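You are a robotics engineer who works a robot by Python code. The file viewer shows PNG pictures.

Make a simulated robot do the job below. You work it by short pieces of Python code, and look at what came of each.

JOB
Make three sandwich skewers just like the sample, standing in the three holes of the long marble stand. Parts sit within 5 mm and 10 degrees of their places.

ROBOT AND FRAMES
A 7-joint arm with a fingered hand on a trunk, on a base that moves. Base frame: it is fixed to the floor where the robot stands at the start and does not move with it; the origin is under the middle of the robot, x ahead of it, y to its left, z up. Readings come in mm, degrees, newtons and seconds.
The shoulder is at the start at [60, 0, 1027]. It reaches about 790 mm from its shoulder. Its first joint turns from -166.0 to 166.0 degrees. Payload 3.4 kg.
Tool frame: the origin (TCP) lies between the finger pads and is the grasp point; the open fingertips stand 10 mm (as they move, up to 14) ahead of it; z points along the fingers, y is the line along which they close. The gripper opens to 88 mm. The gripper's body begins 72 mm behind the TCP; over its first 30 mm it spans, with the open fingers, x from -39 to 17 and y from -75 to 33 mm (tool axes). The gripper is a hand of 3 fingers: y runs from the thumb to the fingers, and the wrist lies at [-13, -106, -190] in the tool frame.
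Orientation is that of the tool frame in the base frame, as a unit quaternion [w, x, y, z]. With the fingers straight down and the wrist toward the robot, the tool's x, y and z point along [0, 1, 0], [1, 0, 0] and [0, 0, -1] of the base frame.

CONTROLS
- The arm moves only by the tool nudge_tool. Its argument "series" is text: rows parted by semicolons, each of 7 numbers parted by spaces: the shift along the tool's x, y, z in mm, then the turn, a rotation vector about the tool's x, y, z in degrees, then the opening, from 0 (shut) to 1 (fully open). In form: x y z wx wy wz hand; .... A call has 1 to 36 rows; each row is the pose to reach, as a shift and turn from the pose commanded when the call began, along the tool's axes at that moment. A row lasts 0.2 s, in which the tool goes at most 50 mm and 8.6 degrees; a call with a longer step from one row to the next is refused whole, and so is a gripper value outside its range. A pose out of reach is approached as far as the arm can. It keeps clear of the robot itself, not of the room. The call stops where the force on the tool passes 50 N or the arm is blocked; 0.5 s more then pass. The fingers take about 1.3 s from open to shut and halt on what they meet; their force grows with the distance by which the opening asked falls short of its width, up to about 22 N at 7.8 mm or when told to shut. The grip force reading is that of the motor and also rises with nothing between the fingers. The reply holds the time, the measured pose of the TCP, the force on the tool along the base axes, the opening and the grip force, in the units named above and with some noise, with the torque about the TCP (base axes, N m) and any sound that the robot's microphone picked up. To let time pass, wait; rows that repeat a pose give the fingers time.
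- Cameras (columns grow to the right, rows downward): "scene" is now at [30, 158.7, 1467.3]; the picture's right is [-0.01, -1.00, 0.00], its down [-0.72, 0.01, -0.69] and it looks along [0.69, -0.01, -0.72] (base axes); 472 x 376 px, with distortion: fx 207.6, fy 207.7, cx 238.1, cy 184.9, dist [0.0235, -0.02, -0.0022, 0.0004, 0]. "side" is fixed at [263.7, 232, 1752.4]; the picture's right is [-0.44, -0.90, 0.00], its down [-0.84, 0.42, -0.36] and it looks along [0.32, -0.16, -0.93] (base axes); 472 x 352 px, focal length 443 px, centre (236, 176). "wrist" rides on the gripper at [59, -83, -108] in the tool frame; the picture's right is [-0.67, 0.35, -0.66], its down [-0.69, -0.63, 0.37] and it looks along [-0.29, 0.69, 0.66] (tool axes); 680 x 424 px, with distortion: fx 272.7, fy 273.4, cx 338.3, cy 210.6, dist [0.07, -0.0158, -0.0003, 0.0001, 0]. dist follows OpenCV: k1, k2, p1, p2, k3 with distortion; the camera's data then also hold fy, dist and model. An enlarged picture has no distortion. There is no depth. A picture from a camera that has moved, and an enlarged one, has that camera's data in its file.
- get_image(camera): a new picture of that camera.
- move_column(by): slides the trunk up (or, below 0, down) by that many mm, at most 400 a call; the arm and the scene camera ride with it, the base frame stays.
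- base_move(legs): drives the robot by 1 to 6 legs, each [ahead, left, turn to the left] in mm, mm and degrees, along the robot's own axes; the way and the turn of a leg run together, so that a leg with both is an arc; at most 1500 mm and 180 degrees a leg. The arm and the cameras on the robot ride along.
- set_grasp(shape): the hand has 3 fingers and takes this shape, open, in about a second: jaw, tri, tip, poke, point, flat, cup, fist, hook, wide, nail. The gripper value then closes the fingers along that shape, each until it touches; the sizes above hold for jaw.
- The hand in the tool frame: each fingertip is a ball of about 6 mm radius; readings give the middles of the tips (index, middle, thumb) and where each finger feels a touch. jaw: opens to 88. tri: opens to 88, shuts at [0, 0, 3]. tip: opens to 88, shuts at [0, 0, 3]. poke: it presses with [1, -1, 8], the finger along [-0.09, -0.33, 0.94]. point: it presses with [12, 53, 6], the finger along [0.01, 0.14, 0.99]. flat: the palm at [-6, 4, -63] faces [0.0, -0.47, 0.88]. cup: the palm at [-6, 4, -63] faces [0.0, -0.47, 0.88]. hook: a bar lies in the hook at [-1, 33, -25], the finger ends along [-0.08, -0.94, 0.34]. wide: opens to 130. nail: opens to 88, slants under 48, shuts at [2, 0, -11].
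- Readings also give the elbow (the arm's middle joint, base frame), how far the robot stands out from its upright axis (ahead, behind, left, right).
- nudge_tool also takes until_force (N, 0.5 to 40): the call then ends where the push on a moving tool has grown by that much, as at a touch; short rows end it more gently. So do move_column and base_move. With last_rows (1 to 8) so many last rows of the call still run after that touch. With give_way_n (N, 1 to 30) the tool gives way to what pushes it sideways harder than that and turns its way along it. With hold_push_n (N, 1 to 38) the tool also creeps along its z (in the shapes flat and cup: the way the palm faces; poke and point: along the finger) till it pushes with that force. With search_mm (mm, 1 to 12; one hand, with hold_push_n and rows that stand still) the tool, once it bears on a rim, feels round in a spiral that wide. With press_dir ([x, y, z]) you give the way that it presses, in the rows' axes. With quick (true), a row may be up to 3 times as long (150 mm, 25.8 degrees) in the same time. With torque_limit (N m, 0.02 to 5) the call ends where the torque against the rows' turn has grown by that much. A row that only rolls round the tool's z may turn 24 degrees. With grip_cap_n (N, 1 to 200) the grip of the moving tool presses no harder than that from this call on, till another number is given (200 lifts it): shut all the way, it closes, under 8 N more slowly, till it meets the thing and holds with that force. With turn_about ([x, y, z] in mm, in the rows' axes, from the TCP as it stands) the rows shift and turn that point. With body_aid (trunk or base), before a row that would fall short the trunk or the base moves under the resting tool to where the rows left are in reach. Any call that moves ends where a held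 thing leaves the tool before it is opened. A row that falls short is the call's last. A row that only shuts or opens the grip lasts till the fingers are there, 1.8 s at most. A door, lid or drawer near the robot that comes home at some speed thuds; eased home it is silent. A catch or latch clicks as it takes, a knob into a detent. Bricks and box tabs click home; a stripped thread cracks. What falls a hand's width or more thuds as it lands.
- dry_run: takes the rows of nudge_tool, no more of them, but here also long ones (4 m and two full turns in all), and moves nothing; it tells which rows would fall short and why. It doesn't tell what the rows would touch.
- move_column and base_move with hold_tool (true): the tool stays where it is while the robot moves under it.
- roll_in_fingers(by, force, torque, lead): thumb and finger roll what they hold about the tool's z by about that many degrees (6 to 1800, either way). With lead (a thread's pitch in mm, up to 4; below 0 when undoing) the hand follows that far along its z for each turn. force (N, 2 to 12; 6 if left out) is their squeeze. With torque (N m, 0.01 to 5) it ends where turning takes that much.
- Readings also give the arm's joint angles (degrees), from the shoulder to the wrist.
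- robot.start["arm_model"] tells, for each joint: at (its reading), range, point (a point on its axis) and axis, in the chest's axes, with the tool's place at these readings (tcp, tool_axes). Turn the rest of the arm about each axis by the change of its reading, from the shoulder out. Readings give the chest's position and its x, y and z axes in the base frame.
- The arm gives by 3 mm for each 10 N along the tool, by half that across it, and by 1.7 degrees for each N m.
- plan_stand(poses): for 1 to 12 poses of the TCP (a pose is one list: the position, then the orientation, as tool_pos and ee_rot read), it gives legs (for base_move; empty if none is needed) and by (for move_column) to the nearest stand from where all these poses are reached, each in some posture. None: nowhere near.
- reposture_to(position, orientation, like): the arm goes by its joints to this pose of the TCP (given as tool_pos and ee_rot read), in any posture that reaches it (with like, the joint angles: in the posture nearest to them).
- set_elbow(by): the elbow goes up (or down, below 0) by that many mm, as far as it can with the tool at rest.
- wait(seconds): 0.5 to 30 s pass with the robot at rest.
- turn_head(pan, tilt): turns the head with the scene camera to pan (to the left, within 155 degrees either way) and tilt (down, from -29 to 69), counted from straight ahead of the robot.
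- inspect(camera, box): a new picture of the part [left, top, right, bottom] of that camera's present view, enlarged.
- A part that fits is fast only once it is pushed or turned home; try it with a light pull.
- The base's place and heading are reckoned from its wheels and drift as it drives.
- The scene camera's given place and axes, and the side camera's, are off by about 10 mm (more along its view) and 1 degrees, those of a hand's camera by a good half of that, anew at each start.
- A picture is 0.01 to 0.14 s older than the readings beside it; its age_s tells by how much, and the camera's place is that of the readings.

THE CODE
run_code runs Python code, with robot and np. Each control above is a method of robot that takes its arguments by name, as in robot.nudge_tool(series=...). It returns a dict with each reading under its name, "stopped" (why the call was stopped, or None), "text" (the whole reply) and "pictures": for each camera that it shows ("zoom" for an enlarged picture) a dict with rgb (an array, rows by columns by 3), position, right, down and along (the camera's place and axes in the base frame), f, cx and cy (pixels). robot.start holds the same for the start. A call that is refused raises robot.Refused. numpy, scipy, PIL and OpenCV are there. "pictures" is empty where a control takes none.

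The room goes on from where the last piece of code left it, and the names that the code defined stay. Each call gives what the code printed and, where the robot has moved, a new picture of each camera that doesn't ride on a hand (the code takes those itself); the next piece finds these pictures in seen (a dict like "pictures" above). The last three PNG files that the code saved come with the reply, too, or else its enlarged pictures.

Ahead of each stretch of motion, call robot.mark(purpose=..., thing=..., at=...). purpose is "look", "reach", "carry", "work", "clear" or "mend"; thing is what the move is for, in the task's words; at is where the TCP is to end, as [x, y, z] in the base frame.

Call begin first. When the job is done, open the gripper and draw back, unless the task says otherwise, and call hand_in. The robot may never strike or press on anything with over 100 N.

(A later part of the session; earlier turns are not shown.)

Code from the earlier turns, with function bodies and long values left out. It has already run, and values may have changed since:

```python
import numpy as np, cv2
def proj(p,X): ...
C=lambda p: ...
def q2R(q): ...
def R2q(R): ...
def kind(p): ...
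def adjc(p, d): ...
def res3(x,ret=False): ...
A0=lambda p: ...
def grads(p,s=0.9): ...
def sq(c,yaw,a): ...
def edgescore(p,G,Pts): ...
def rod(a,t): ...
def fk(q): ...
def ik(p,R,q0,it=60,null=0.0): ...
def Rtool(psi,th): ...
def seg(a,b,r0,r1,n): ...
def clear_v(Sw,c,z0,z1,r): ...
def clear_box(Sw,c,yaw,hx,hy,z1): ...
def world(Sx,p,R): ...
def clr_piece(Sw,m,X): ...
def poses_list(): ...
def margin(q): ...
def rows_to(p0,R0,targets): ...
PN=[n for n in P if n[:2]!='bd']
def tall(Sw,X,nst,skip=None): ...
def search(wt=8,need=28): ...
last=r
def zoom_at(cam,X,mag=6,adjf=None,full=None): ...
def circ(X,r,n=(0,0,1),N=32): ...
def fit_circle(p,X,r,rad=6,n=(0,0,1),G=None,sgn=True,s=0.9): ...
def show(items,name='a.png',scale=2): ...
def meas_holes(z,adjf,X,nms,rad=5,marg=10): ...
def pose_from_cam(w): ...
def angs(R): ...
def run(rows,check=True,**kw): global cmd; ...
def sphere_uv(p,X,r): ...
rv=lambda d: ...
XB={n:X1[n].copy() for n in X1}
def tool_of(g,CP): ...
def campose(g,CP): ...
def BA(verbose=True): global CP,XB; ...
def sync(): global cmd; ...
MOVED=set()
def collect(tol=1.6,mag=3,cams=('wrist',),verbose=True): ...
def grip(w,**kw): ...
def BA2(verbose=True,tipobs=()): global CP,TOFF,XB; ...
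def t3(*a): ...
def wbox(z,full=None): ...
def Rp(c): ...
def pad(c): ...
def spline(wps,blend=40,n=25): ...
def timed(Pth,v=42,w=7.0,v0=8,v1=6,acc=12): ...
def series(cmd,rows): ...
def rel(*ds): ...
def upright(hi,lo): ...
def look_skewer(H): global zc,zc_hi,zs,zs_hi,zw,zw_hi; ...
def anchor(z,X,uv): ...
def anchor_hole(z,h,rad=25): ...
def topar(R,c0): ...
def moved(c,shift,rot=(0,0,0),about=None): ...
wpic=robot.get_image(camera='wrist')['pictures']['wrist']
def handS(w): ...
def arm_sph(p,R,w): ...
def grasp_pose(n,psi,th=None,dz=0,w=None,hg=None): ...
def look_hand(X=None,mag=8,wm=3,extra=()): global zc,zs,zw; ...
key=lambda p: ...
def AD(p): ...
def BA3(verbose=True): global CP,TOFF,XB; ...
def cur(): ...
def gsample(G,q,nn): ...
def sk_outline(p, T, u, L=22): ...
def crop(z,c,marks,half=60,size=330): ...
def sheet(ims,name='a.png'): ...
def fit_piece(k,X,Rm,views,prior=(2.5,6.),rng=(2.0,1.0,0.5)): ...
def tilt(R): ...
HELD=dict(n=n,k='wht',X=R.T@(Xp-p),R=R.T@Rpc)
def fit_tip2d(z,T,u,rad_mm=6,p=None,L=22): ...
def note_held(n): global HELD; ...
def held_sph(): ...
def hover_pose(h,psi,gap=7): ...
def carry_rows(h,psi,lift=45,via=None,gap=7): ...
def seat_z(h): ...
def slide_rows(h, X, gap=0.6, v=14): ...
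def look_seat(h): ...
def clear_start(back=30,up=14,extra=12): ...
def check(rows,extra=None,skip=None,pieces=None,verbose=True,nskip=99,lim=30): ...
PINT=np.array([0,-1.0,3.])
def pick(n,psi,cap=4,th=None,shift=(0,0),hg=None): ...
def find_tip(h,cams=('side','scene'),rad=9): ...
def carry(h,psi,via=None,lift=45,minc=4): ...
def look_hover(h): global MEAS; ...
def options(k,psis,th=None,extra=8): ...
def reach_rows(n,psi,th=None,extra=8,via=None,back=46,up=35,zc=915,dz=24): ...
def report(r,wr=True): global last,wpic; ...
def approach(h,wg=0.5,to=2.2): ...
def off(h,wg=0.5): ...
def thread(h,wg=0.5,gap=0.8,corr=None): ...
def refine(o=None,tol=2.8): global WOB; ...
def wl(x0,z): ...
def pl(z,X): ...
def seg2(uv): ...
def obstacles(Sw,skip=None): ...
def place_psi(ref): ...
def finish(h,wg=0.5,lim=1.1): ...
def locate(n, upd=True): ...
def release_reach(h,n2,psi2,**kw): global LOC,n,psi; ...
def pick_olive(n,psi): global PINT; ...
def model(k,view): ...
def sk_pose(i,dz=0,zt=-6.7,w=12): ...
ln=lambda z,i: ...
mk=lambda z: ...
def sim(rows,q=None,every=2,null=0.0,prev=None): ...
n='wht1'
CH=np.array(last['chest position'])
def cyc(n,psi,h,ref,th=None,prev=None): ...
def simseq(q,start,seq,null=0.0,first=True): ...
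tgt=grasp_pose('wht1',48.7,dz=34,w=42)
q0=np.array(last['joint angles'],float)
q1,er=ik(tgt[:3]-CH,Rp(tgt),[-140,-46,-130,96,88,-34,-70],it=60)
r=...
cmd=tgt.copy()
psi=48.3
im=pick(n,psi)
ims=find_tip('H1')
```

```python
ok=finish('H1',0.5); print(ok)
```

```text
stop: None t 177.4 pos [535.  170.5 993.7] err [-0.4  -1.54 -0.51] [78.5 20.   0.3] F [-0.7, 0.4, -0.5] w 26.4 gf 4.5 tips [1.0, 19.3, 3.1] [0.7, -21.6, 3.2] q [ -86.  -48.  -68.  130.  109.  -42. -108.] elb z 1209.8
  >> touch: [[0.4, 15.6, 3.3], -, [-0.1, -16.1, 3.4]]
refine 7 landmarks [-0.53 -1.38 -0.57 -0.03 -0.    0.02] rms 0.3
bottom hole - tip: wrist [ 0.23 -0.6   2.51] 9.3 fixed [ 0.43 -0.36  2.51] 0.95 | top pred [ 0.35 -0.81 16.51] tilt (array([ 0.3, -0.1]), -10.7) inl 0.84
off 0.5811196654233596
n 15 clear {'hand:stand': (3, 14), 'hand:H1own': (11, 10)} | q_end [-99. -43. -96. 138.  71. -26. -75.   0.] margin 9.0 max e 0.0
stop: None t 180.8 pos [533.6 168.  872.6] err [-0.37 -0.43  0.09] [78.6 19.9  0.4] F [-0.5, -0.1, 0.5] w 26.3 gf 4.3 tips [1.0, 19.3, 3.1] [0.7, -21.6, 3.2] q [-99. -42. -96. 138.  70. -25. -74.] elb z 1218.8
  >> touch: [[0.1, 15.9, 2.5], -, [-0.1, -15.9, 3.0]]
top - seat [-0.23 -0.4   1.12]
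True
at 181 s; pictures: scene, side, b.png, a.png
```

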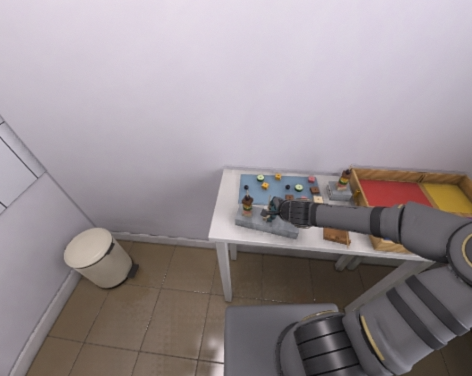

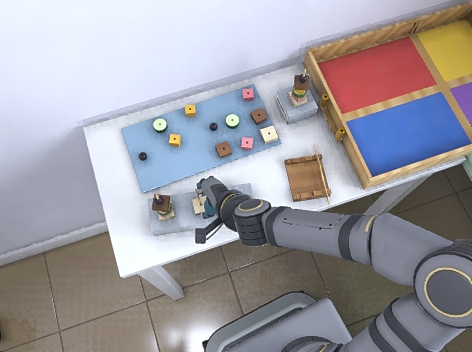

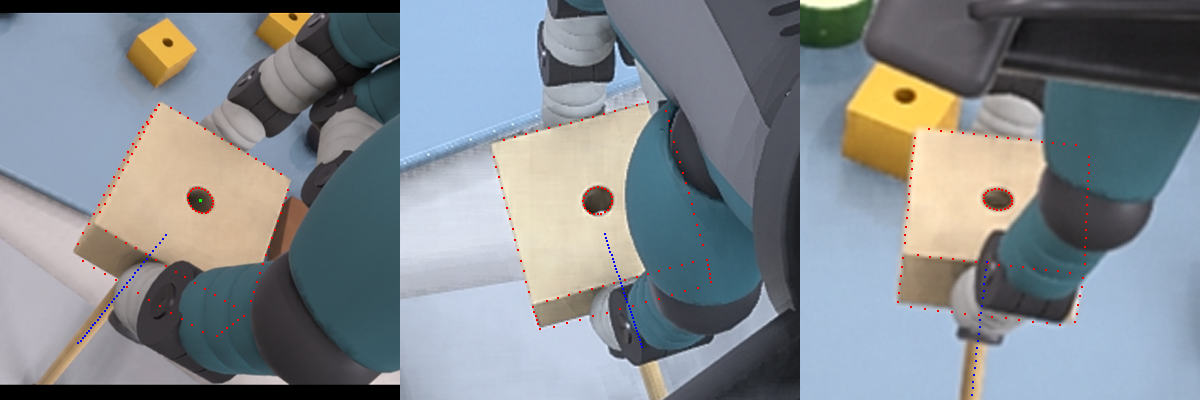

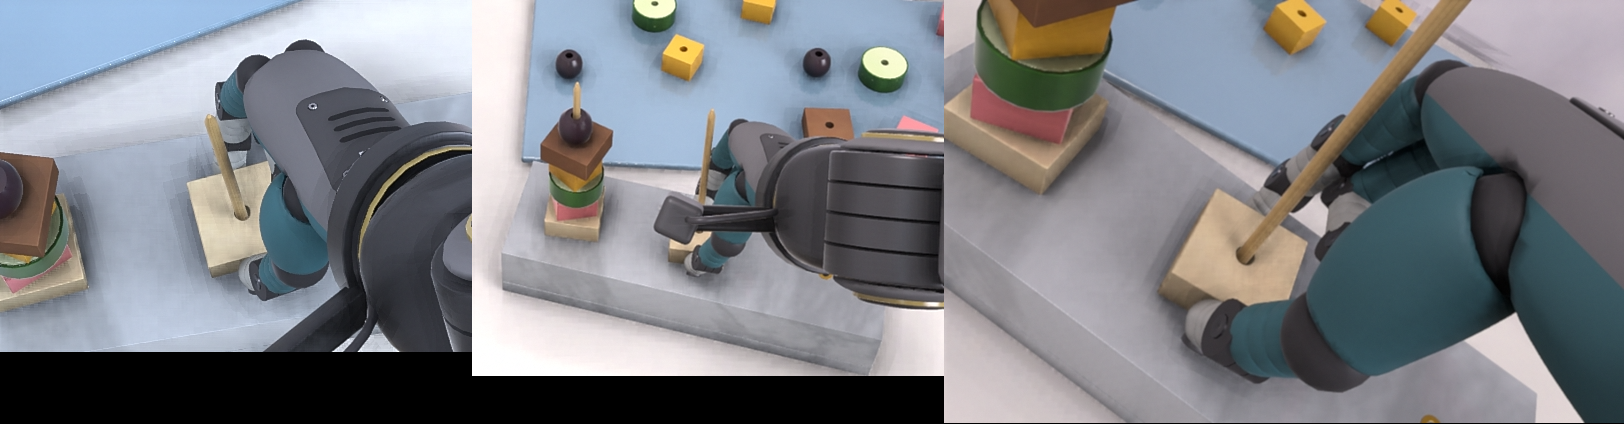

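```python
options('ham',[-20.4,69.6,159.6,57],extra=8)
sync()
def plan(n2,psi2,h,**kw):
    c,a,rows=reach_rows(n2,psi2,**kw); w0=cmd[5]; cmd[5]=c[5]; g=grasp_pose(n2,psi2,th=kw.get('th'),w=rows[-1][5]); w_=check(np.vstack([rows,[g]]),pieces=n2,skip=h,nskip=3,lim=45); cmd[5]=w0
    print(robot.dry_run(series=series(cmd,np.vstack([rows,[g]])))['text'].split('\n')[0]); sim(np.vstack([rows,[g]]),every=3,null=0.005); return rows
e=grasp_pose('ham2',-20.4,dz=24,w=32); print(e)
via=[pad([610,55,925,50,20,40]),pad([715,-25,915,-10,20,32])]
rows=plan('ham2',-20.4,'H1',via=via)
```

```text
ham1 -20: pc 7 wht2 tall 17 wall 120 | 69: pc 22 cuc2 tall 66 wall 134 | 159: pc 7 brn1 tall -10 wall 81 REACH | 57: pc 19 wht2 tall 60 wall 138
ham2 -20: pc 25 brn2 tall 20 wall 0 | 69: pc 15 brn2 tall 1 wall 14 | 159: pc 33 brn2 tall 0 wall -38 REACH | 57: pc 16 brn2 tall 17 wall 18
[741.4  -48.2  862.21 -20.4   20.    32.     0.  ]
n 19 clear {'hand:sample': (20, 18), 'hand:stand': (6, 0), 'hand:wall': (0, 17), 'hand:H1own': (15, 0), 'hand:pieces': (25, 18), 'hand:H1': (41, 3)} | q_end [-162.  -77. -135.   36.   93.  -82.  -48.    0.] margin 2.0 max e 0.0
every row is in reach
0 [532. 161. 879.  79.  20.  44.   0.] [-96. -40. -95. 139.  75. -22. -78.] 0.0 [ 197.  -39. 1226.] [ 413.  106. 1053.]
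3 [556.  98. 914.  68.  20.  43.   0.] [-88. -35. -91. 132.  94. -23. -92.] 0.0 [ 173.  -28. 1240.] [ 429.   66. 1088.]
6 [614.  52. 922.  46.  20.  39.   0.] [-106.  -34. -105.  119.   91.  -36.  -71.] 0.0 [ 220.  -13. 1238.] [ 485.   71. 1096.]
9 [657.  19. 921.  23.  20.  36.   0.] [-123.  -42. -115.  104.   89.  -55.  -56.] 0.0 [ 272.  -12. 1212.] [ 544.   86. 1095.]
12 [696. -11. 916.   1.  20.  33.   0.] [-139.  -54. -120.   82.   89.  -75.  -48.] 0.0 [ 329.    1. 1167.] [ 618.   94. 1090.]
15 [732. -40. 881. -17.  20.  32.   0.] [-153.  -71. -124.   50.   86.  -86.  -47.] 0.0 [ 382.   37. 1095.] [ 689.   84. 1055.]
18 [741. -48. 838. -20.  20.  32.   0.] [-159.  -80. -123.   36.   81.  -85.  -48.] 0.0 [ 397.   57. 1052.] [ 706.   78. 1012.]
at 181 s; pictures: scene, side
```

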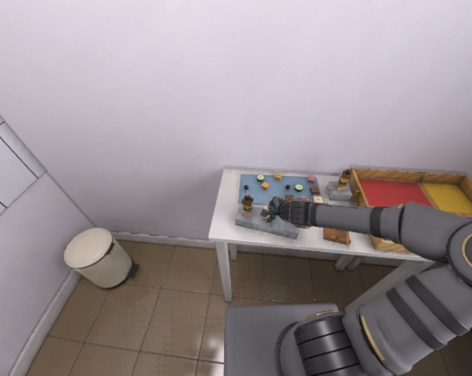

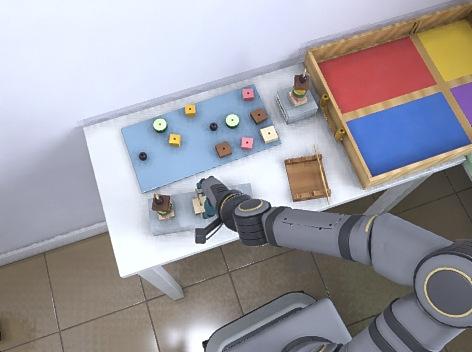

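```python
for ps in(-20.4,69.6):
  for th_ in(0,5,10,15,20,24,28,32,36):
    g=grasp_pose('ham2',ps,th=th_,w=32); Sw,q,er=arm_sph(g[:3],Rp(g),32); c_=obstacles(Sw); pc=min((round(clr_piece(Sw,m,XB)),m) for m in PN if m!='ham2' and m not in MOVED)
    print(ps,th_,{k:round(v) for k,v in c_.items() if v<60},pc,np.round(q),round(er,1))
zs=zoom_at('side',np.array([790,0,830.]),3,AD); zc=zoom_at('scene',np.array([790,0,830.]),5,AD)
wl_=lambda off,z0:np.array([[845+off+(y-330)*0.1352,y,z0] for y in(-150,150)])
show([(z,[(proj(AD(z),wl_(0,821)),(255,0,0)),(proj(AD(z),wl_(10,821)),(0,0,255))]) for z in(zs,zc)],'a.png')
```

```text
-20.4 0 {'sample': 26, 'table': 8, 'wall': -43, 'H1': 48} (33, 'brn2') [ -0.  77. -28.  27.  -7.  85. 102.] 48.4
-20.4 5 {'sample': 24, 'table': 8, 'wall': -33, 'H1': 45} (33, 'brn2') [  6.  89. -30.   2.  -6.  93. 104.] 33.3
-20.4 10 {'sample': 23, 'table': 8, 'wall': -22, 'H1': 43} (31, 'brn2') [  5.  89. -33.   3.  -4.  89. 108.] 18.5
-20.4 15 {'sample': 21, 'table': 8, 'wall': -11, 'H1': 35} (28, 'brn2') [ -1.  83. -37.  19.  -3.  78. 112.] 2.7
-20.4 20 {'sample': 20, 'table': 8, 'wall': 0, 'H1': 31} (25, 'brn2') [ -9.  76. -44.  38.   1.  66. 115.] 0.0
-20.4 24 {'sample': 19, 'table': 8, 'wall': 9, 'H1': 26} (23, 'brn2') [-15.  75. -49.  47.   5.  59. 117.] 0.0
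-20.4 28 {'sample': 19, 'table': 8, 'wall': 19, 'H1': 16} (21, 'brn2') [-20.  75. -55.  54.  10.  53. 118.] 0.0
-20.4 32 {'sample': 18, 'table': 8, 'wall': 28, 'H0': 57, 'H1': 5} (18, 'brn2') [-24.  77. -62.  60.  17.  48. 118.] 0.0
-20.4 36 {'sample': 18, 'table': 8, 'wall': 37, 'H0': 45, 'H1': -6} (16, 'brn2') [-29.  80. -68.  64.  24.  43. 118.] 0.0
69.6 0 {'sample': 44, 'table': 8, 'wall': 11} (17, 'brn2') [11. 54. -9. 66.  9. 23. -1.] 0.0
69.6 5 {'sample': 33, 'table': 8, 'wall': 12} (17, 'brn2') [15. 54. -5. 67. 16. 23. -8.] 0.0
69.6 10 {'sample': 22, 'table': 8, 'wall': 13} (16, 'brn2') [ 19.  54.  -2.  67.  23.  23. -15.] 0.0
69.6 15 {'sample': 12, 'table': 8, 'wall': 13} (15, 'brn2') [ 23.  54.   2.  67.  30.  24. -21.] 0.0
69.6 20 {'sample': 2, 'table': 8, 'wall': 14} (15, 'brn2') [ 27.  55.   4.  66.  37.  26. -27.] 0.0
69.6 24 {'sample': -5, 'table': 8, 'wall': 15} (14, 'brn2') [ 29.  56.   6.  66.  42.  27. -31.] 0.0
69.6 28 {'sample': -12, 'table': 8, 'wall': 15} (13, 'brn2') [ 31.  58.   8.  65.  47.  29. -35.] 0.0
69.6 32 {'sample': -12, 'table': 8, 'wall': 16} (13, 'brn2') [ 33.  59.   9.  64.  51.  31. -38.] 0.0
69.6 36 {'sample': -15, 'table': 8, 'wall': 16} (12, 'brn2') [ 35.  60.  10.  63.  55.  34. -41.] 0.0
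at 181 s; pictures: a.png
```

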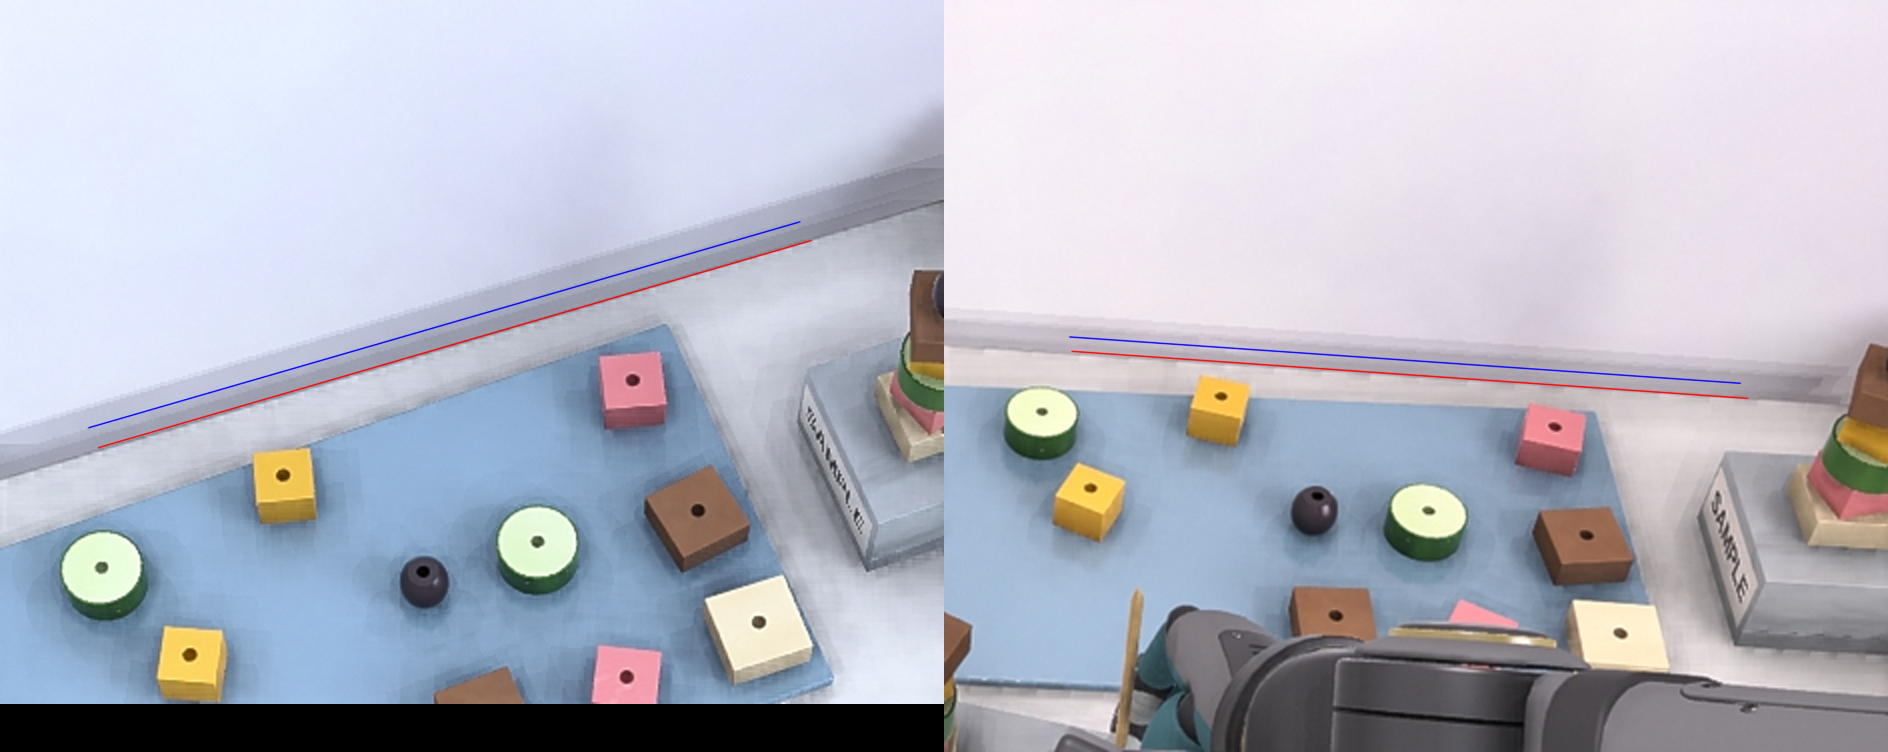

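```python
for ps,th_ in((58,18),(55,18),(55,20),(52,19)):
    g=grasp_pose('ham2',ps,th=th_,w=34); Sw,q,er=arm_sph(g[:3],Rp(g),34); c_=obstacles(Sw); pc=min((round(clr_piece(Sw,m,XB)),m) for m in PN if m!='ham2' and m not in MOVED)
    s=g.copy(); s[3]=ps+26; s[:3]=np.r_[XB['H1'][:2],874.3+9.3]-Rp(s)@PINT; own=obstacles(world(handS(24),s[:3],Rp(s)),'H1')
    print(ps,th_,{k:round(v) for k,v in c_.items() if v<60},pc,'seat',{k:round(v) for k,v in own.items() if v<40})
e=grasp_pose('ham2',56,th=18,dz=24,w=34); print(e)
via=[pad([700,5,910,57,18,34])]
rows=plan('ham2',56,'H1',via=via,th=18,extra=10)
```

```text
58 18 {'sample': 21, 'table': 8, 'wall': 17} (16, 'brn2') seat {'stand': 17, 'H1': 8}
55 18 {'sample': 24, 'table': 8, 'wall': 18} (16, 'brn2') seat {'stand': 17, 'H1': 9}
55 20 {'sample': 20, 'table': 8, 'wall': 18} (16, 'brn2') seat {'stand': 17, 'H1': 9}
52 19 {'sample': 25, 'table': 8, 'wall': 19} (17, 'brn2') seat {'stand': 17, 'H1': 8}
[743.02 -48.95 862.24  56.    18.    34.     0.  ]
n 14 clear {'hand:sample': (23, 13), 'hand:stand': (6, 0), 'hand:wall': (17, 12), 'hand:H1own': (14, 0), 'hand:pieces': (16, 13), 'hand:H1': (36, 3)} | q_end [-126.  -69. -120.   72.   98.  -33. -117.    0.] margin 8.0 max e 0.0
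every row is in reach
0 [532. 161. 878.  79.  20.  44.   0.] [-97. -40. -95. 139.  74. -23. -78.] 0.0 [ 198.  -39. 1226.] [ 413.  107. 1052.]
3 [559. 100. 908.  74.  20.  42.   0.] [ -90.  -41.  -93.  130.   98.  -23. -104.] 0.0 [ 177.  -47. 1224.] [ 437.   56. 1083.]
6 [651.  38. 909.  63.  19.  37.   0.] [-109.  -49. -107.  107.   97.  -32. -104.] 0.0 [ 240.  -56. 1192.] [ 524.   21. 1085.]
9 [722. -23. 885.  56.  18.  34.   0.] [-121.  -62. -114.   83.   96.  -38. -112.] 0.0 [ 294.  -62. 1137.] [ 595.  -23. 1062.]
12 [743. -49. 862.  56.  18.  34.   0.] [-124.  -70. -114.   72.   96.  -38. -119.] 0.0 [ 310.  -64. 1105.] [ 616.  -48. 1039.]
13 [743. -49. 838.  56.  18.  34.   0.] [-125.  -72. -116.   72.   93.  -36. -117.] 0.0 [ 314.  -65. 1095.] [ 616.  -48. 1015.]
at 181 s; pictures: scene, side
```

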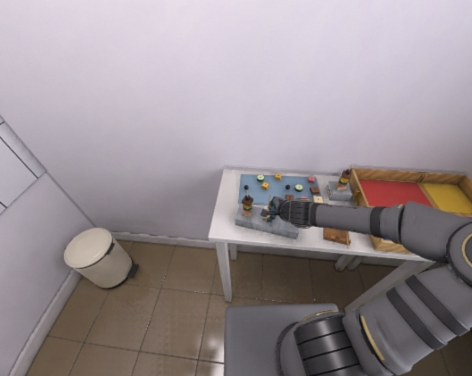

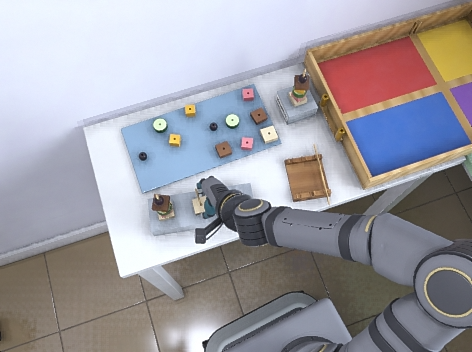

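```python
release_reach('H1','ham2',59,via=[pad([700,5,910,60,18,34])],th=18,extra=10)
```

```text
n 13 clear {'hand:sample': (28, 12), 'hand:stand': (6, 0), 'hand:wall': (16, 12), 'hand:H1own': (14, 0), 'hand:pieces': (27, 11)} | q_end [-125.  -69. -116.   71.  102.  -36. -125.    0.] margin 8.0 max e 0.0
stop: None t 182.2 pos [533.5 167.9 872.6] err [-0.22 -0.46 -0.23] [78.4 19.9  0.2] F [0.3, -0.2, 0.3] w 42.9 gf 0.0 tips [-0.2, 28.3, 2.6] [0.2, -29.1, 2.8] q [-99. -42. -96. 138.  70. -25. -74.] elb z 1218.8
stop: None t 185.3 pos [743.1 -47.5 860.9] err [ 0.01  1.43 -1.34] [59.  18.  -0.3] F [-0.2, 0.3, -0.3] w 33.9 gf 0.1 tips [0.1, 23.1, 3.0] [-0.6, -24.7, 3.0] q [-124.  -70. -115.   71.  102.  -37. -126.] elb z 1101.7
refine 2 landmarks [ 1.09 -1.    0.15 -0.02  0.01  0.09] rms 0.16
target ham2 seen at [0.03 0.09] score 7.2 (array([-1.3,  0.7]), -20.5) inl 0.84
at 185 s; pictures: scene, side, a.png
```

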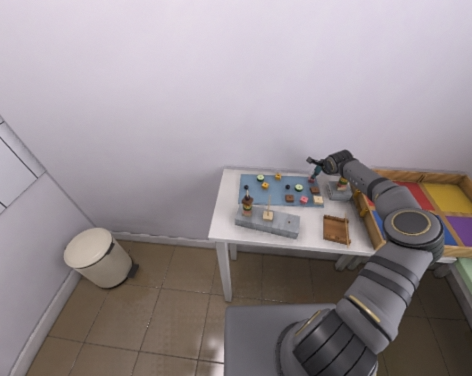

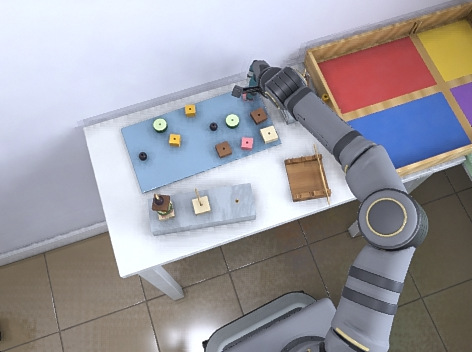

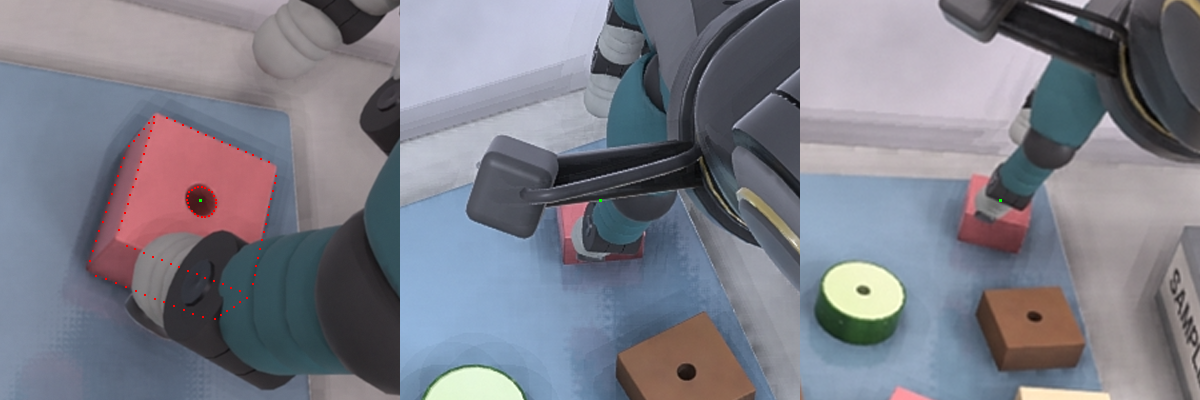

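```python
def held_yaw():
    p,R=cur(); k=HELD['k']; X=p+R@HELD['X']; z=zoom_at('wrist',X,3.5,AD,wpic); best=None
    for dy in(-10,-5,0,5,10):
        Xf,Rf,outs,inl=fit_piece(k,X,rv([0,0,dy])@R@HELD['R'],[(z,AD(z))],prior=(.5,4))
        if best is None or inl>best[3]: best=(Xf,Rf,outs,inl)
    Xf,Rf,outs,inl=best; print('held tilt, yaw',tilt(Rf),'was',tilt(R@HELD['R'])[1],'inl',round(inl,2)); HELD['R']=R.T@rv([0,0,tilt(Rf)[1]])
    return crop(z,proj(AD(z),X)[0],[outs[0]],170)
im=pick(n,psi,th=18); im2=held_yaw(); ims=find_tip('H1'); sheet([im,im2]+ims,'b.png'); print(place_psi(90))
rows=carry_rows('H1',place_psi(90)); check(rows,held_sph(),pieces=n,skip='H1',nskip=-3);
```

```text
descend [ -1.51  -0.39 -23.02   0.     0.  ]
stop: None t 187.9 pos [741.9 -49.6 837.4] err [-1.19 -0.67 -0.84] [59.  18.1 -0.3] F [-0.2, -0.8, 0.7] w 18.8 gf 3.9 tips [0.5, 15.8, 3.7] [-0.1, -17.4, 2.8] q [-125.  -72. -117.   71.   99.  -34. -124.] elb z 1095.5
  >> touch: [[-1.2, 11.9, 2.7], -, [1.7, -11.9, 3.2]]
refine 1 landmarks [ 1.5  -1.69  0.45  0.    0.01  0.01] rms 0.08
held [ 2.38 -0.98 -3.7 ] moved by [ 0.16 -0.56] score 6.4
held tilt, yaw (array([0.6, 0.5]), -23.9) was -20.4 inl 0.84
tip H1 [  0.38   3.54 120.3 ] agree True {'side': ([0.43, 3.57], 4.4), 'scene': ([0.29, 3.47], 4.8)}
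88.8
n 14 clear {'hand:sample': (20, 0), 'hand:wall': (19, 0), 'hand:H1': (24, 10), 'hand:pieces': (21, 0), 'held:H1': (22, 10), 'hand:H1own': (14, 13), 'held:H1own': (5, 13)} | q_end [ -86.  -50.  -69.  127.  118.  -42. -127.    0.] margin 13.0 max e 0.0
at 188 s; pictures: scene, side, b.png
```

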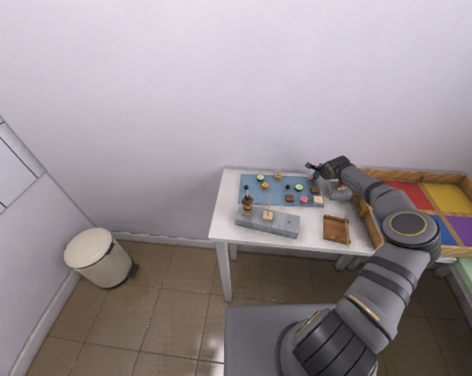

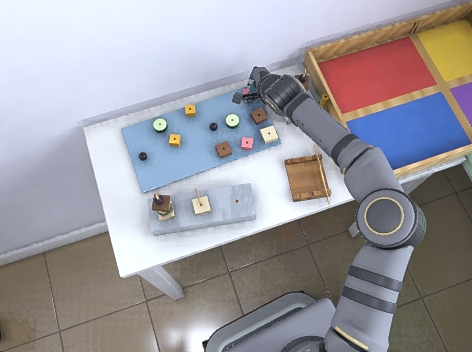

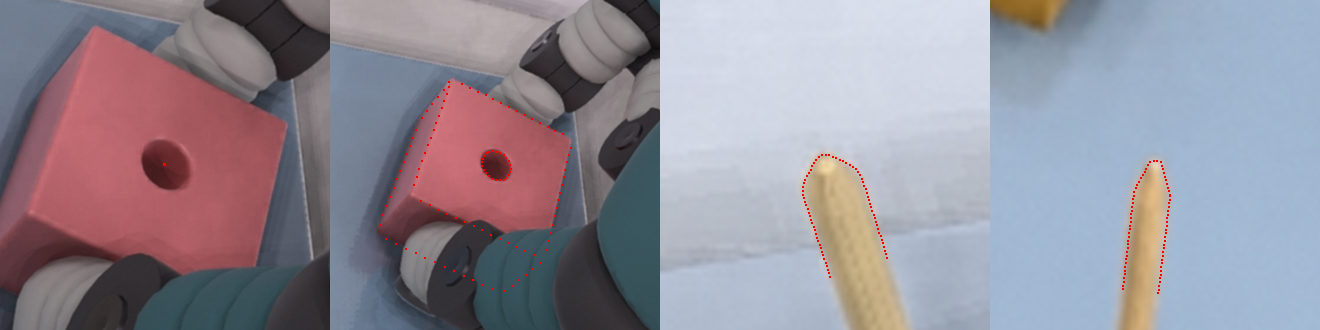

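```python
carry('H1',place_psi(90)+1)
```

```text
n 14 clear {'hand:sample': (20, 0), 'hand:wall': (19, 0), 'hand:H1': (24, 10), 'hand:pieces': (21, 0), 'held:H1': (22, 10), 'hand:H1own': (14, 13), 'held:H1own': (5, 13)} | q_end [ -87.  -50.  -69.  127.  118.  -42. -128.    0.] margin 13.0 max e 0.0
stop: None t 191.4 pos [ 533.4  173.5 1000.3] err [-1.08  1.6   0.95] [89.9 17.9  0.3] F [-0.4, -1.1, -0.4] w 21.3 gf 3.4 tips [0.0, 15.1, 3.1] [-0.5, -17.3, 1.7] q [ -86.  -50.  -69.  127.  119.  -42. -129.] elb z 1207.3
  >> touch: [[-0.6, 11.3, 2.7], -, [0.2, -13.0, 2.6]]
refine 7 landmarks [ 0.38 -0.21 -0.66 -0.03 -0.02  0.04] rms 0.28
bottom hole - tip: wrist [-1.96 -0.45  8.4 ] 8.0 fixed [-2.38 -0.22  8.4 ] 0.96 | top pred [-1.57  0.73 24.39] tilt (array([0.2, 1.5]), 7.7) inl 0.84
at 191 s; pictures: scene, side, a.png
```

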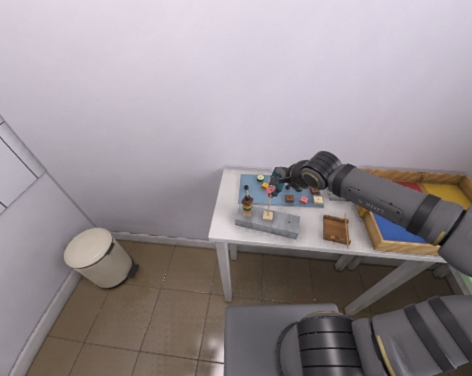

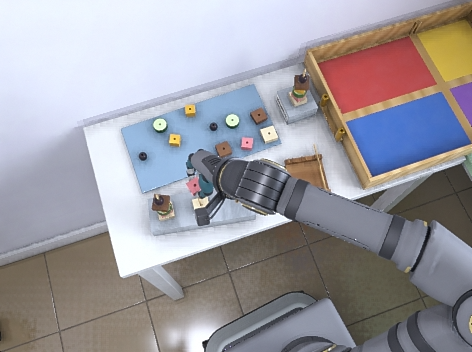

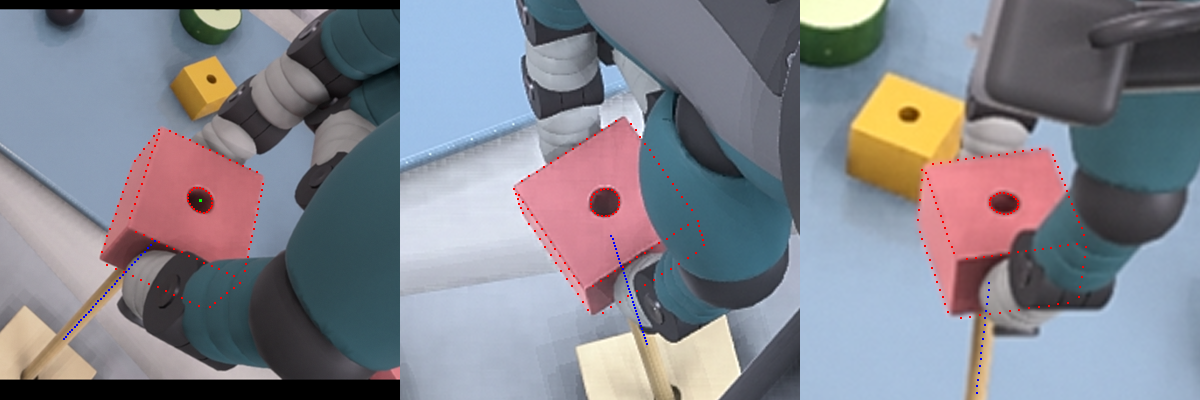

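```python
ok=finish('H1',0.5); print(ok)
```

```text
stop: None t 192.4 pos [535.2 172.1 994.2] err [ 0.12 -0.86 -0.34] [89.9 17.9  0.3] F [-0.4, -0.1, 0.3] w 20.9 gf 4.1 tips [0.0, 15.1, 3.1] [-0.5, -17.3, 1.7] q [ -87.  -49.  -70.  127.  118.  -40. -128.] elb z 1204.3
  >> touch: [[-0.2, 12.2, 3.3], -, [0.6, -13.3, 1.4]]
refine 7 landmarks [ 0.97  0.06  0.12  0.03 -0.05  0.08] rms 0.23
bottom hole - tip: wrist [0.59 0.7  1.86] 8.2 fixed [0.39 0.8  1.86] 0.96 | top pred [ 0.88  1.56 17.86] tilt (array([0.5, 1.2]), 7.8) inl 0.85
off 0.892117427153237
n 14 clear {'hand:stand': (17, 13), 'hand:H1own': (8, 3)} | q_end [ -97.  -38.  -95.  135.   97.  -17. -110.    0.] margin 12.0 max e 0.0
stop: None t 195.6 pos [533.6 169.3 886.9] err [-0.89  0.13  0.05] [89.9 17.9  0.3] F [-0.2, 0.3, 0.3] w 20.1 gf 4.2 tips [0.0, 15.1, 3.1] [-1.0, -17.2, 1.9] q [ -97.  -38.  -95.  135.   97.  -16. -110.] elb z 1228.9
  >> touch: [[0.3, 11.4, 3.0], -, [0.0, -12.8, 3.2]]
top - seat [-0.18  1.48  0.81]
True
at 196 s; pictures: scene, side, b.png, a.png
```

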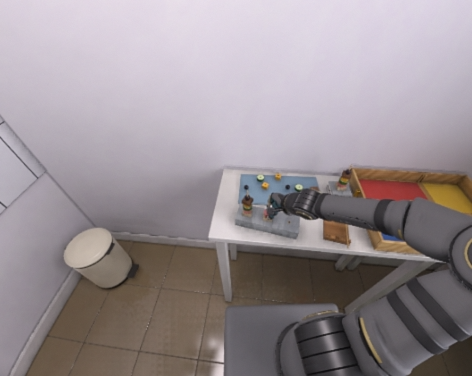

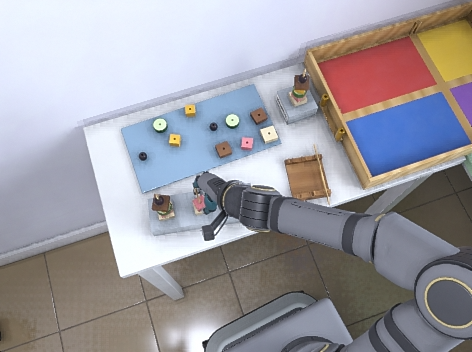

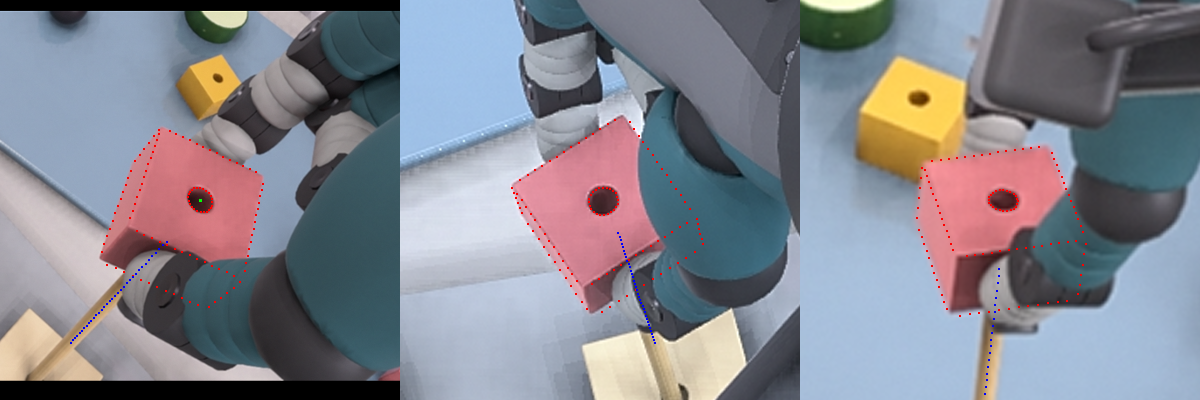

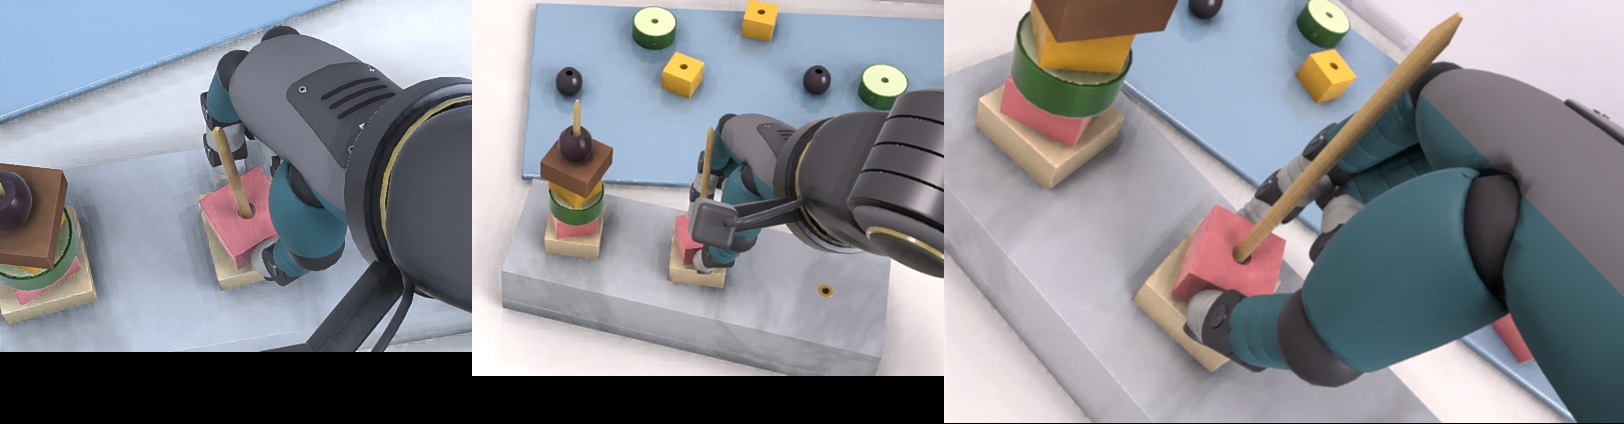

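```python
options('cuc',[50,60,70,80,90,100,110],extra=8)
options('che',[58.5,70.3],extra=8)
options('oli',[70,85,100,115],extra=8)
sync(); rows=plan('cuc1',80,'H1',via=[pad([640,105,925,86,19,38]),pad([735,160,910,81,20,38])])
```

```text
cuc1 50: pc 20 che0 tall 30 wall 30 | 60: pc 15 che0 tall 32 wall 26 | 70: pc 10 che0 tall 40 wall 23 | 80: pc 6 che0 tall 52 wall 21 | 90: pc 3 che0 tall 65 wall 20 | 100: pc 3 che0 tall 73 wall 21 | 110: pc 4 che0 tall 76 wall 20
cuc2 50: pc 19 brn1 tall 70 wall 73 | 60: pc 18 ham1 tall 73 wall 69 | 70: pc 15 ham1 tall 70 wall 66 | 80: pc 14 ham1 tall 58 wall 64 | 90: pc 16 ham1 tall 44 wall 63 | 100: pc 18 ham1 tall 30 wall 64 | 110: pc 21 ham1 tall 19 wall 63
che0 58: pc 19 cuc1 tall 12 wall 77 | 70: pc 14 cuc1 tall 26 wall 74
che1 58: pc 36 oli2 tall 61 wall 15 | 70: pc 31 oli2 tall 81 wall 12
oli0 70: pc 36 cuc1 tall 5 wall 89 | 85: pc 37 cuc1 tall 19 wall 87 | 100: pc 41 cuc1 tall 26 wall 85 | 115: pc 45 che0 tall 30 wall 84
oli2 70: pc 17 brn1 tall 80 wall 69 | 85: pc 17 brn1 tall 83 wall 67 | 100: pc 19 brn1 tall 78 wall 65 | 115: pc 14 cuc2 tall 50 wall 64
n 13 clear {'hand:stand': (20, 0), 'hand:wall': (22, 12), 'hand:H1own': (11, 0), 'hand:pieces': (6, 12), 'hand:H1': (32, 3)} | q_end [-144.  -70. -118.   74.  101.  -31. -124.    0.] margin 12.0 max e 0.0
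every row is in reach
0 [534. 163. 892.  90.  18.  36.   0.] [ -94.  -41.  -93.  135.  100.  -19. -114.] 0.0 [ 192.  -43. 1223.] [ 428.   92. 1069.]
3 [579. 116. 923.  88.  18.  37.   0.] [ -95.  -53.  -91.  121.  110.  -32. -133.] 0.0 [ 197.  -81. 1182.] [ 471.   47. 1099.]
6 [687. 132. 918.  84.  19.  38.   0.] [-121.  -60. -103.   95.  107.  -36. -130.] 0.0 [ 292.  -53. 1151.] [ 573.   69. 1092.]
9 [752. 166. 880.  80.  20.  38.   0.] [-139.  -68. -111.   77.  101.  -37. -126.] 0.0 [ 352.  -13. 1112.] [ 634.  108. 1054.]
12 [761. 170. 838.  80.  20.  38.   0.] [-142.  -73. -114.   74.   96.  -34. -124.] 0.0 [ 365.   -6. 1088.] [ 644.  112. 1012.]
at 196 s; pictures: scene, side
```

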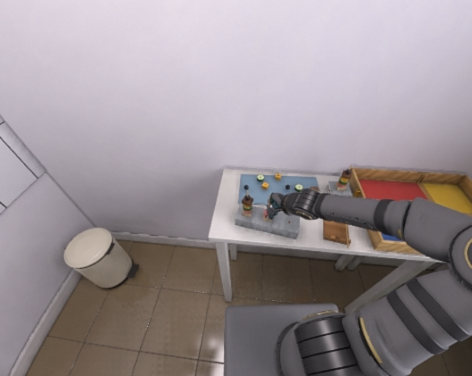

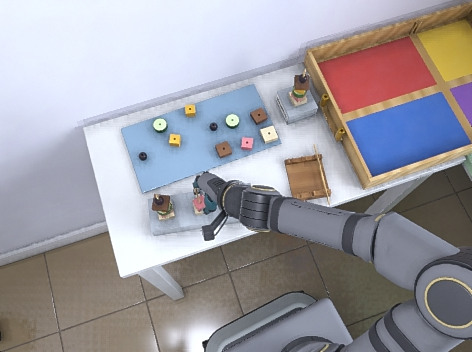

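```python
release_reach('H1','cuc1',70,via=[pad([640,105,925,82,19,38]),pad([738,160,910,72,20,38])])
```

```text
n 12 clear {'hand:stand': (20, 0), 'hand:wall': (24, 11), 'hand:H1own': (11, 0), 'hand:pieces': (21, 11)} | q_end [-146.  -63. -122.   77.   97.  -34. -105.    0.] margin 12.0 max e 0.0
stop: None t 197.0 pos [533.6 169.5 887. ] err [-0.32 -0.33  0.14] [89.9 17.9  0.3] F [-0.2, 0.7, 0.0] w 34.9 gf 0.0 tips [0.1, 23.8, 3.2] [0.3, -25.1, 2.7] q [ -97.  -38.  -95.  135.   97.  -16. -110.] elb z 1228.9
stop: None t 199.9 pos [763.4 170.  860.2] err [ 2.2   0.49 -1.69] [70.  19.9  0. ] F [0.7, 0.5, 1.0] w 36.5 gf 0.0 tips [0.1, 25.0, 3.6] [0.3, -25.1, 2.7] q [-146.  -64. -122.   76.   97.  -34. -107.] elb z 1125.7
refine 1 landmarks [ 0.2  -1.23 -0.05 -0.   -0.    0.01] rms 0.08
target cuc1 seen at [-0.62  0.27] score 7.1 (array([-0.1, -1.2]), -11.4) inl 0.72
at 200 s; pictures: scene, side, a.png
```

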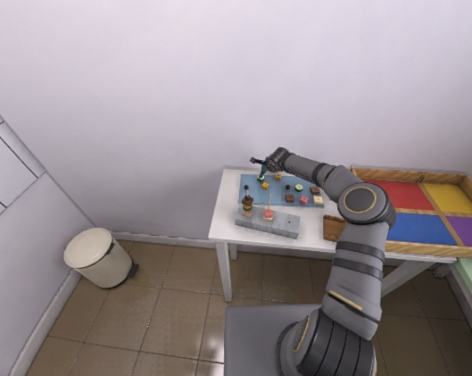

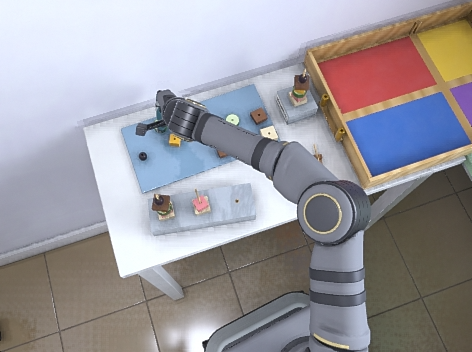

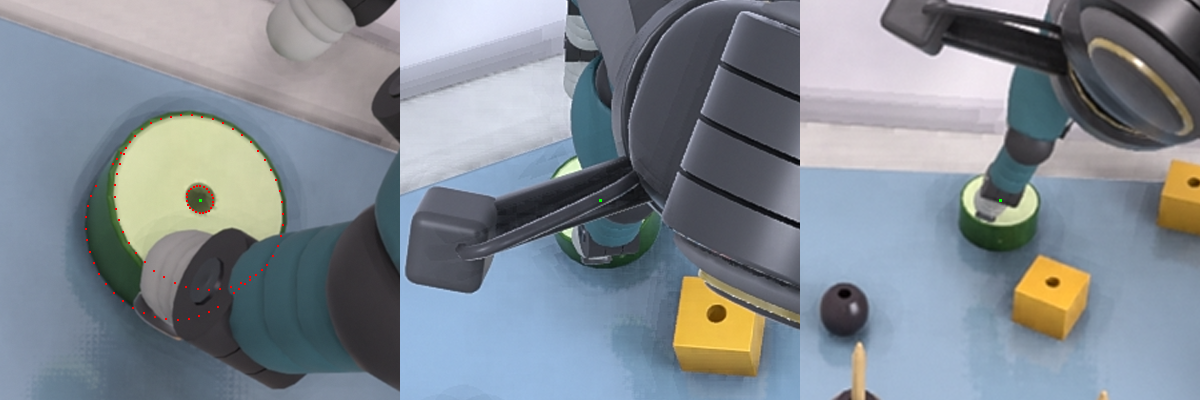

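```python
im=pick(n,psi,cap=3.5,hg=8.3,shift=(-0.5,0.2)); ims=find_tip('H1'); sheet([im]+ims,'b.png')
assert last['width']>22 and abs(HELD['X'][0]-1.8)<2.5
carry('H1',85)
```

```text
descend [ -3.     0.78 -23.99   0.     0.  ]
stop: None t 202.4 pos [759.  169.8 837.6] err [-1.7   0.09  0.21] [70.  19.9  0. ] F [0.7, -0.1, -0.3] w 24.9 gf 3.9 tips [-0.1, 17.9, 3.8] [0.1, -20.3, 2.7] q [-147.  -65. -124.   78.   93.  -31. -102.] elb z 1118.9
  >> touch: [[0.9, 13.8, 3.9], -, [0.0, -15.0, 2.0]]
no landmarks
held [ 3.04 -1.67 -1.29] moved by [-2.6   2.57] score 5.4
tip H1 [  0.16   3.93 120.3 ] agree True {'side': ([0.34, 3.94], 4.2), 'scene': ([-0.17, 3.9], 4.9)}
n 13 clear {'hand:wall': (29, 1), 'hand:H1': (22, 9), 'hand:pieces': (12, 0), 'held:H1': (22, 9), 'held:pieces': (21, 0), 'hand:H1own': (16, 12), 'held:H1own': (5, 12)} | q_end [ -84.  -47.  -68.  128.  119.  -39. -123.    0.] margin 18.0 max e 0.0
stop: None t 205.7 pos [533.9 170.3 998.8] err [-0.83 -0.56 -0.55] [85.  20.1 -0.1] F [0.5, 0.3, -0.8] w 24.4 gf 3.8 tips [-0.1, 17.9, 3.8] [-0.7, -19.8, 3.7] q [ -84.  -47.  -68.  128.  119.  -39. -123.] elb z 1213.7
  >> touch: [[0.5, 13.9, 3.0], -, [-0.2, -15.1, 1.7]]
refine 4 landmarks [ 0.35 -0.07  0.42 -0.04 -0.03 -0.02] rms 0.21
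bottom hole - tip: wrist [ 0.26 -2.    7.48] 7.9 fixed [ 0.07 -1.38  7.48] 0.84 | top pred [-0.16 -1.21 21.47] tilt (array([ 0.7, -0.9]), 14.8) inl 0.73
at 206 s; pictures: scene, side, b.png, a.png
```

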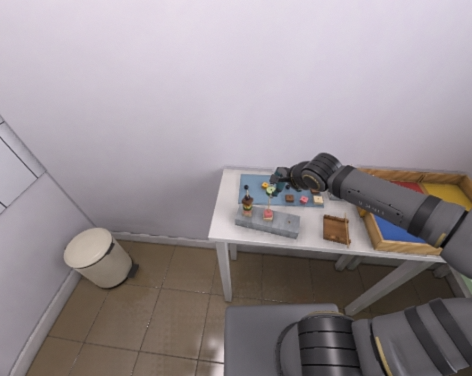

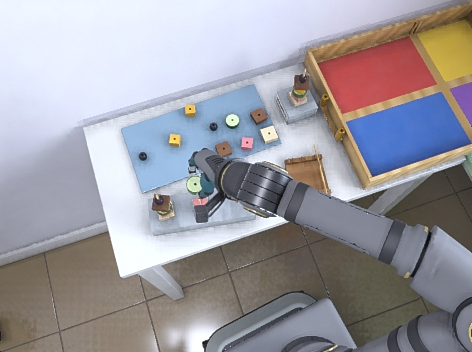

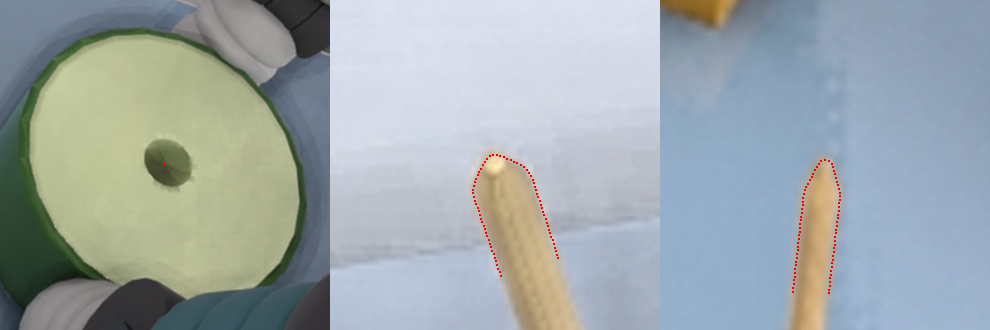

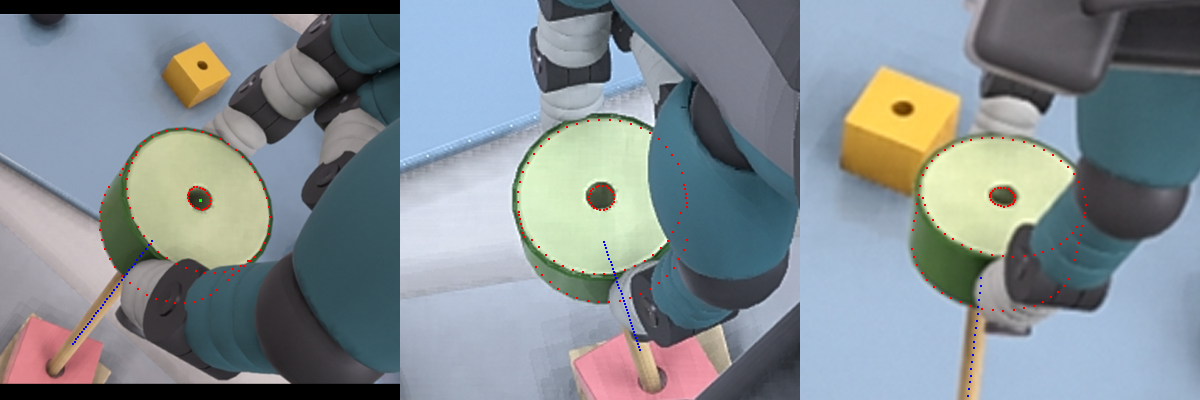

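```python
ok=finish('H1',0.7); print(ok)
```

```text
stop: None t 206.5 pos [534.  171.6 994.6] err [-0.43  0.38  0.07] [84.9 20.  -0.3] F [0.0, 0.5, 0.6] w 24.4 gf 3.3 tips [-0.1, 17.9, 3.8] [-0.7, -19.8, 3.7] q [ -84.  -47.  -69.  128.  118.  -38. -123.] elb z 1212.3
  >> touch: [[1.2, 13.8, 3.8], -, [0.0, -15.5, 2.2]]
refine 4 landmarks [-0.45 -1.23 -0.49 -0.02  0.02  0.03] rms 0.24
bottom hole - tip: wrist [ 0.01 -0.25  1.92] 8.2 fixed [-0.26  0.27  1.92] 0.87 | top pred [-0.42  0.52 15.92] tilt (array([ 0.6, -1. ]), 14.8) inl 0.74
off 0.21629980515414085
n 13 clear {'hand:H1own': (11, 4)} | q_end [ -92.  -34.  -90.  136.  102.  -15. -107.    0.] margin 11.0 max e 0.0
stop: None t 209.8 pos [535.3 167.3 902.7] err [ 0.99 -0.05 -0.13] [84.9 20.  -0.3] F [-1.0, 0.2, 0.2] w 24.5 gf 4.2 tips [-0.1, 17.9, 3.8] [0.8, -20.1, 2.6] q [ -93.  -35.  -91.  135.  104.  -15. -109.] elb z 1241.6
  >> touch: [[1.5, 14.2, 4.7], -, [1.5, -16.4, 2.0]]
top - seat [1.01 0.34 0.94]
True
at 210 s; pictures: scene, side, b.png, a.png
```

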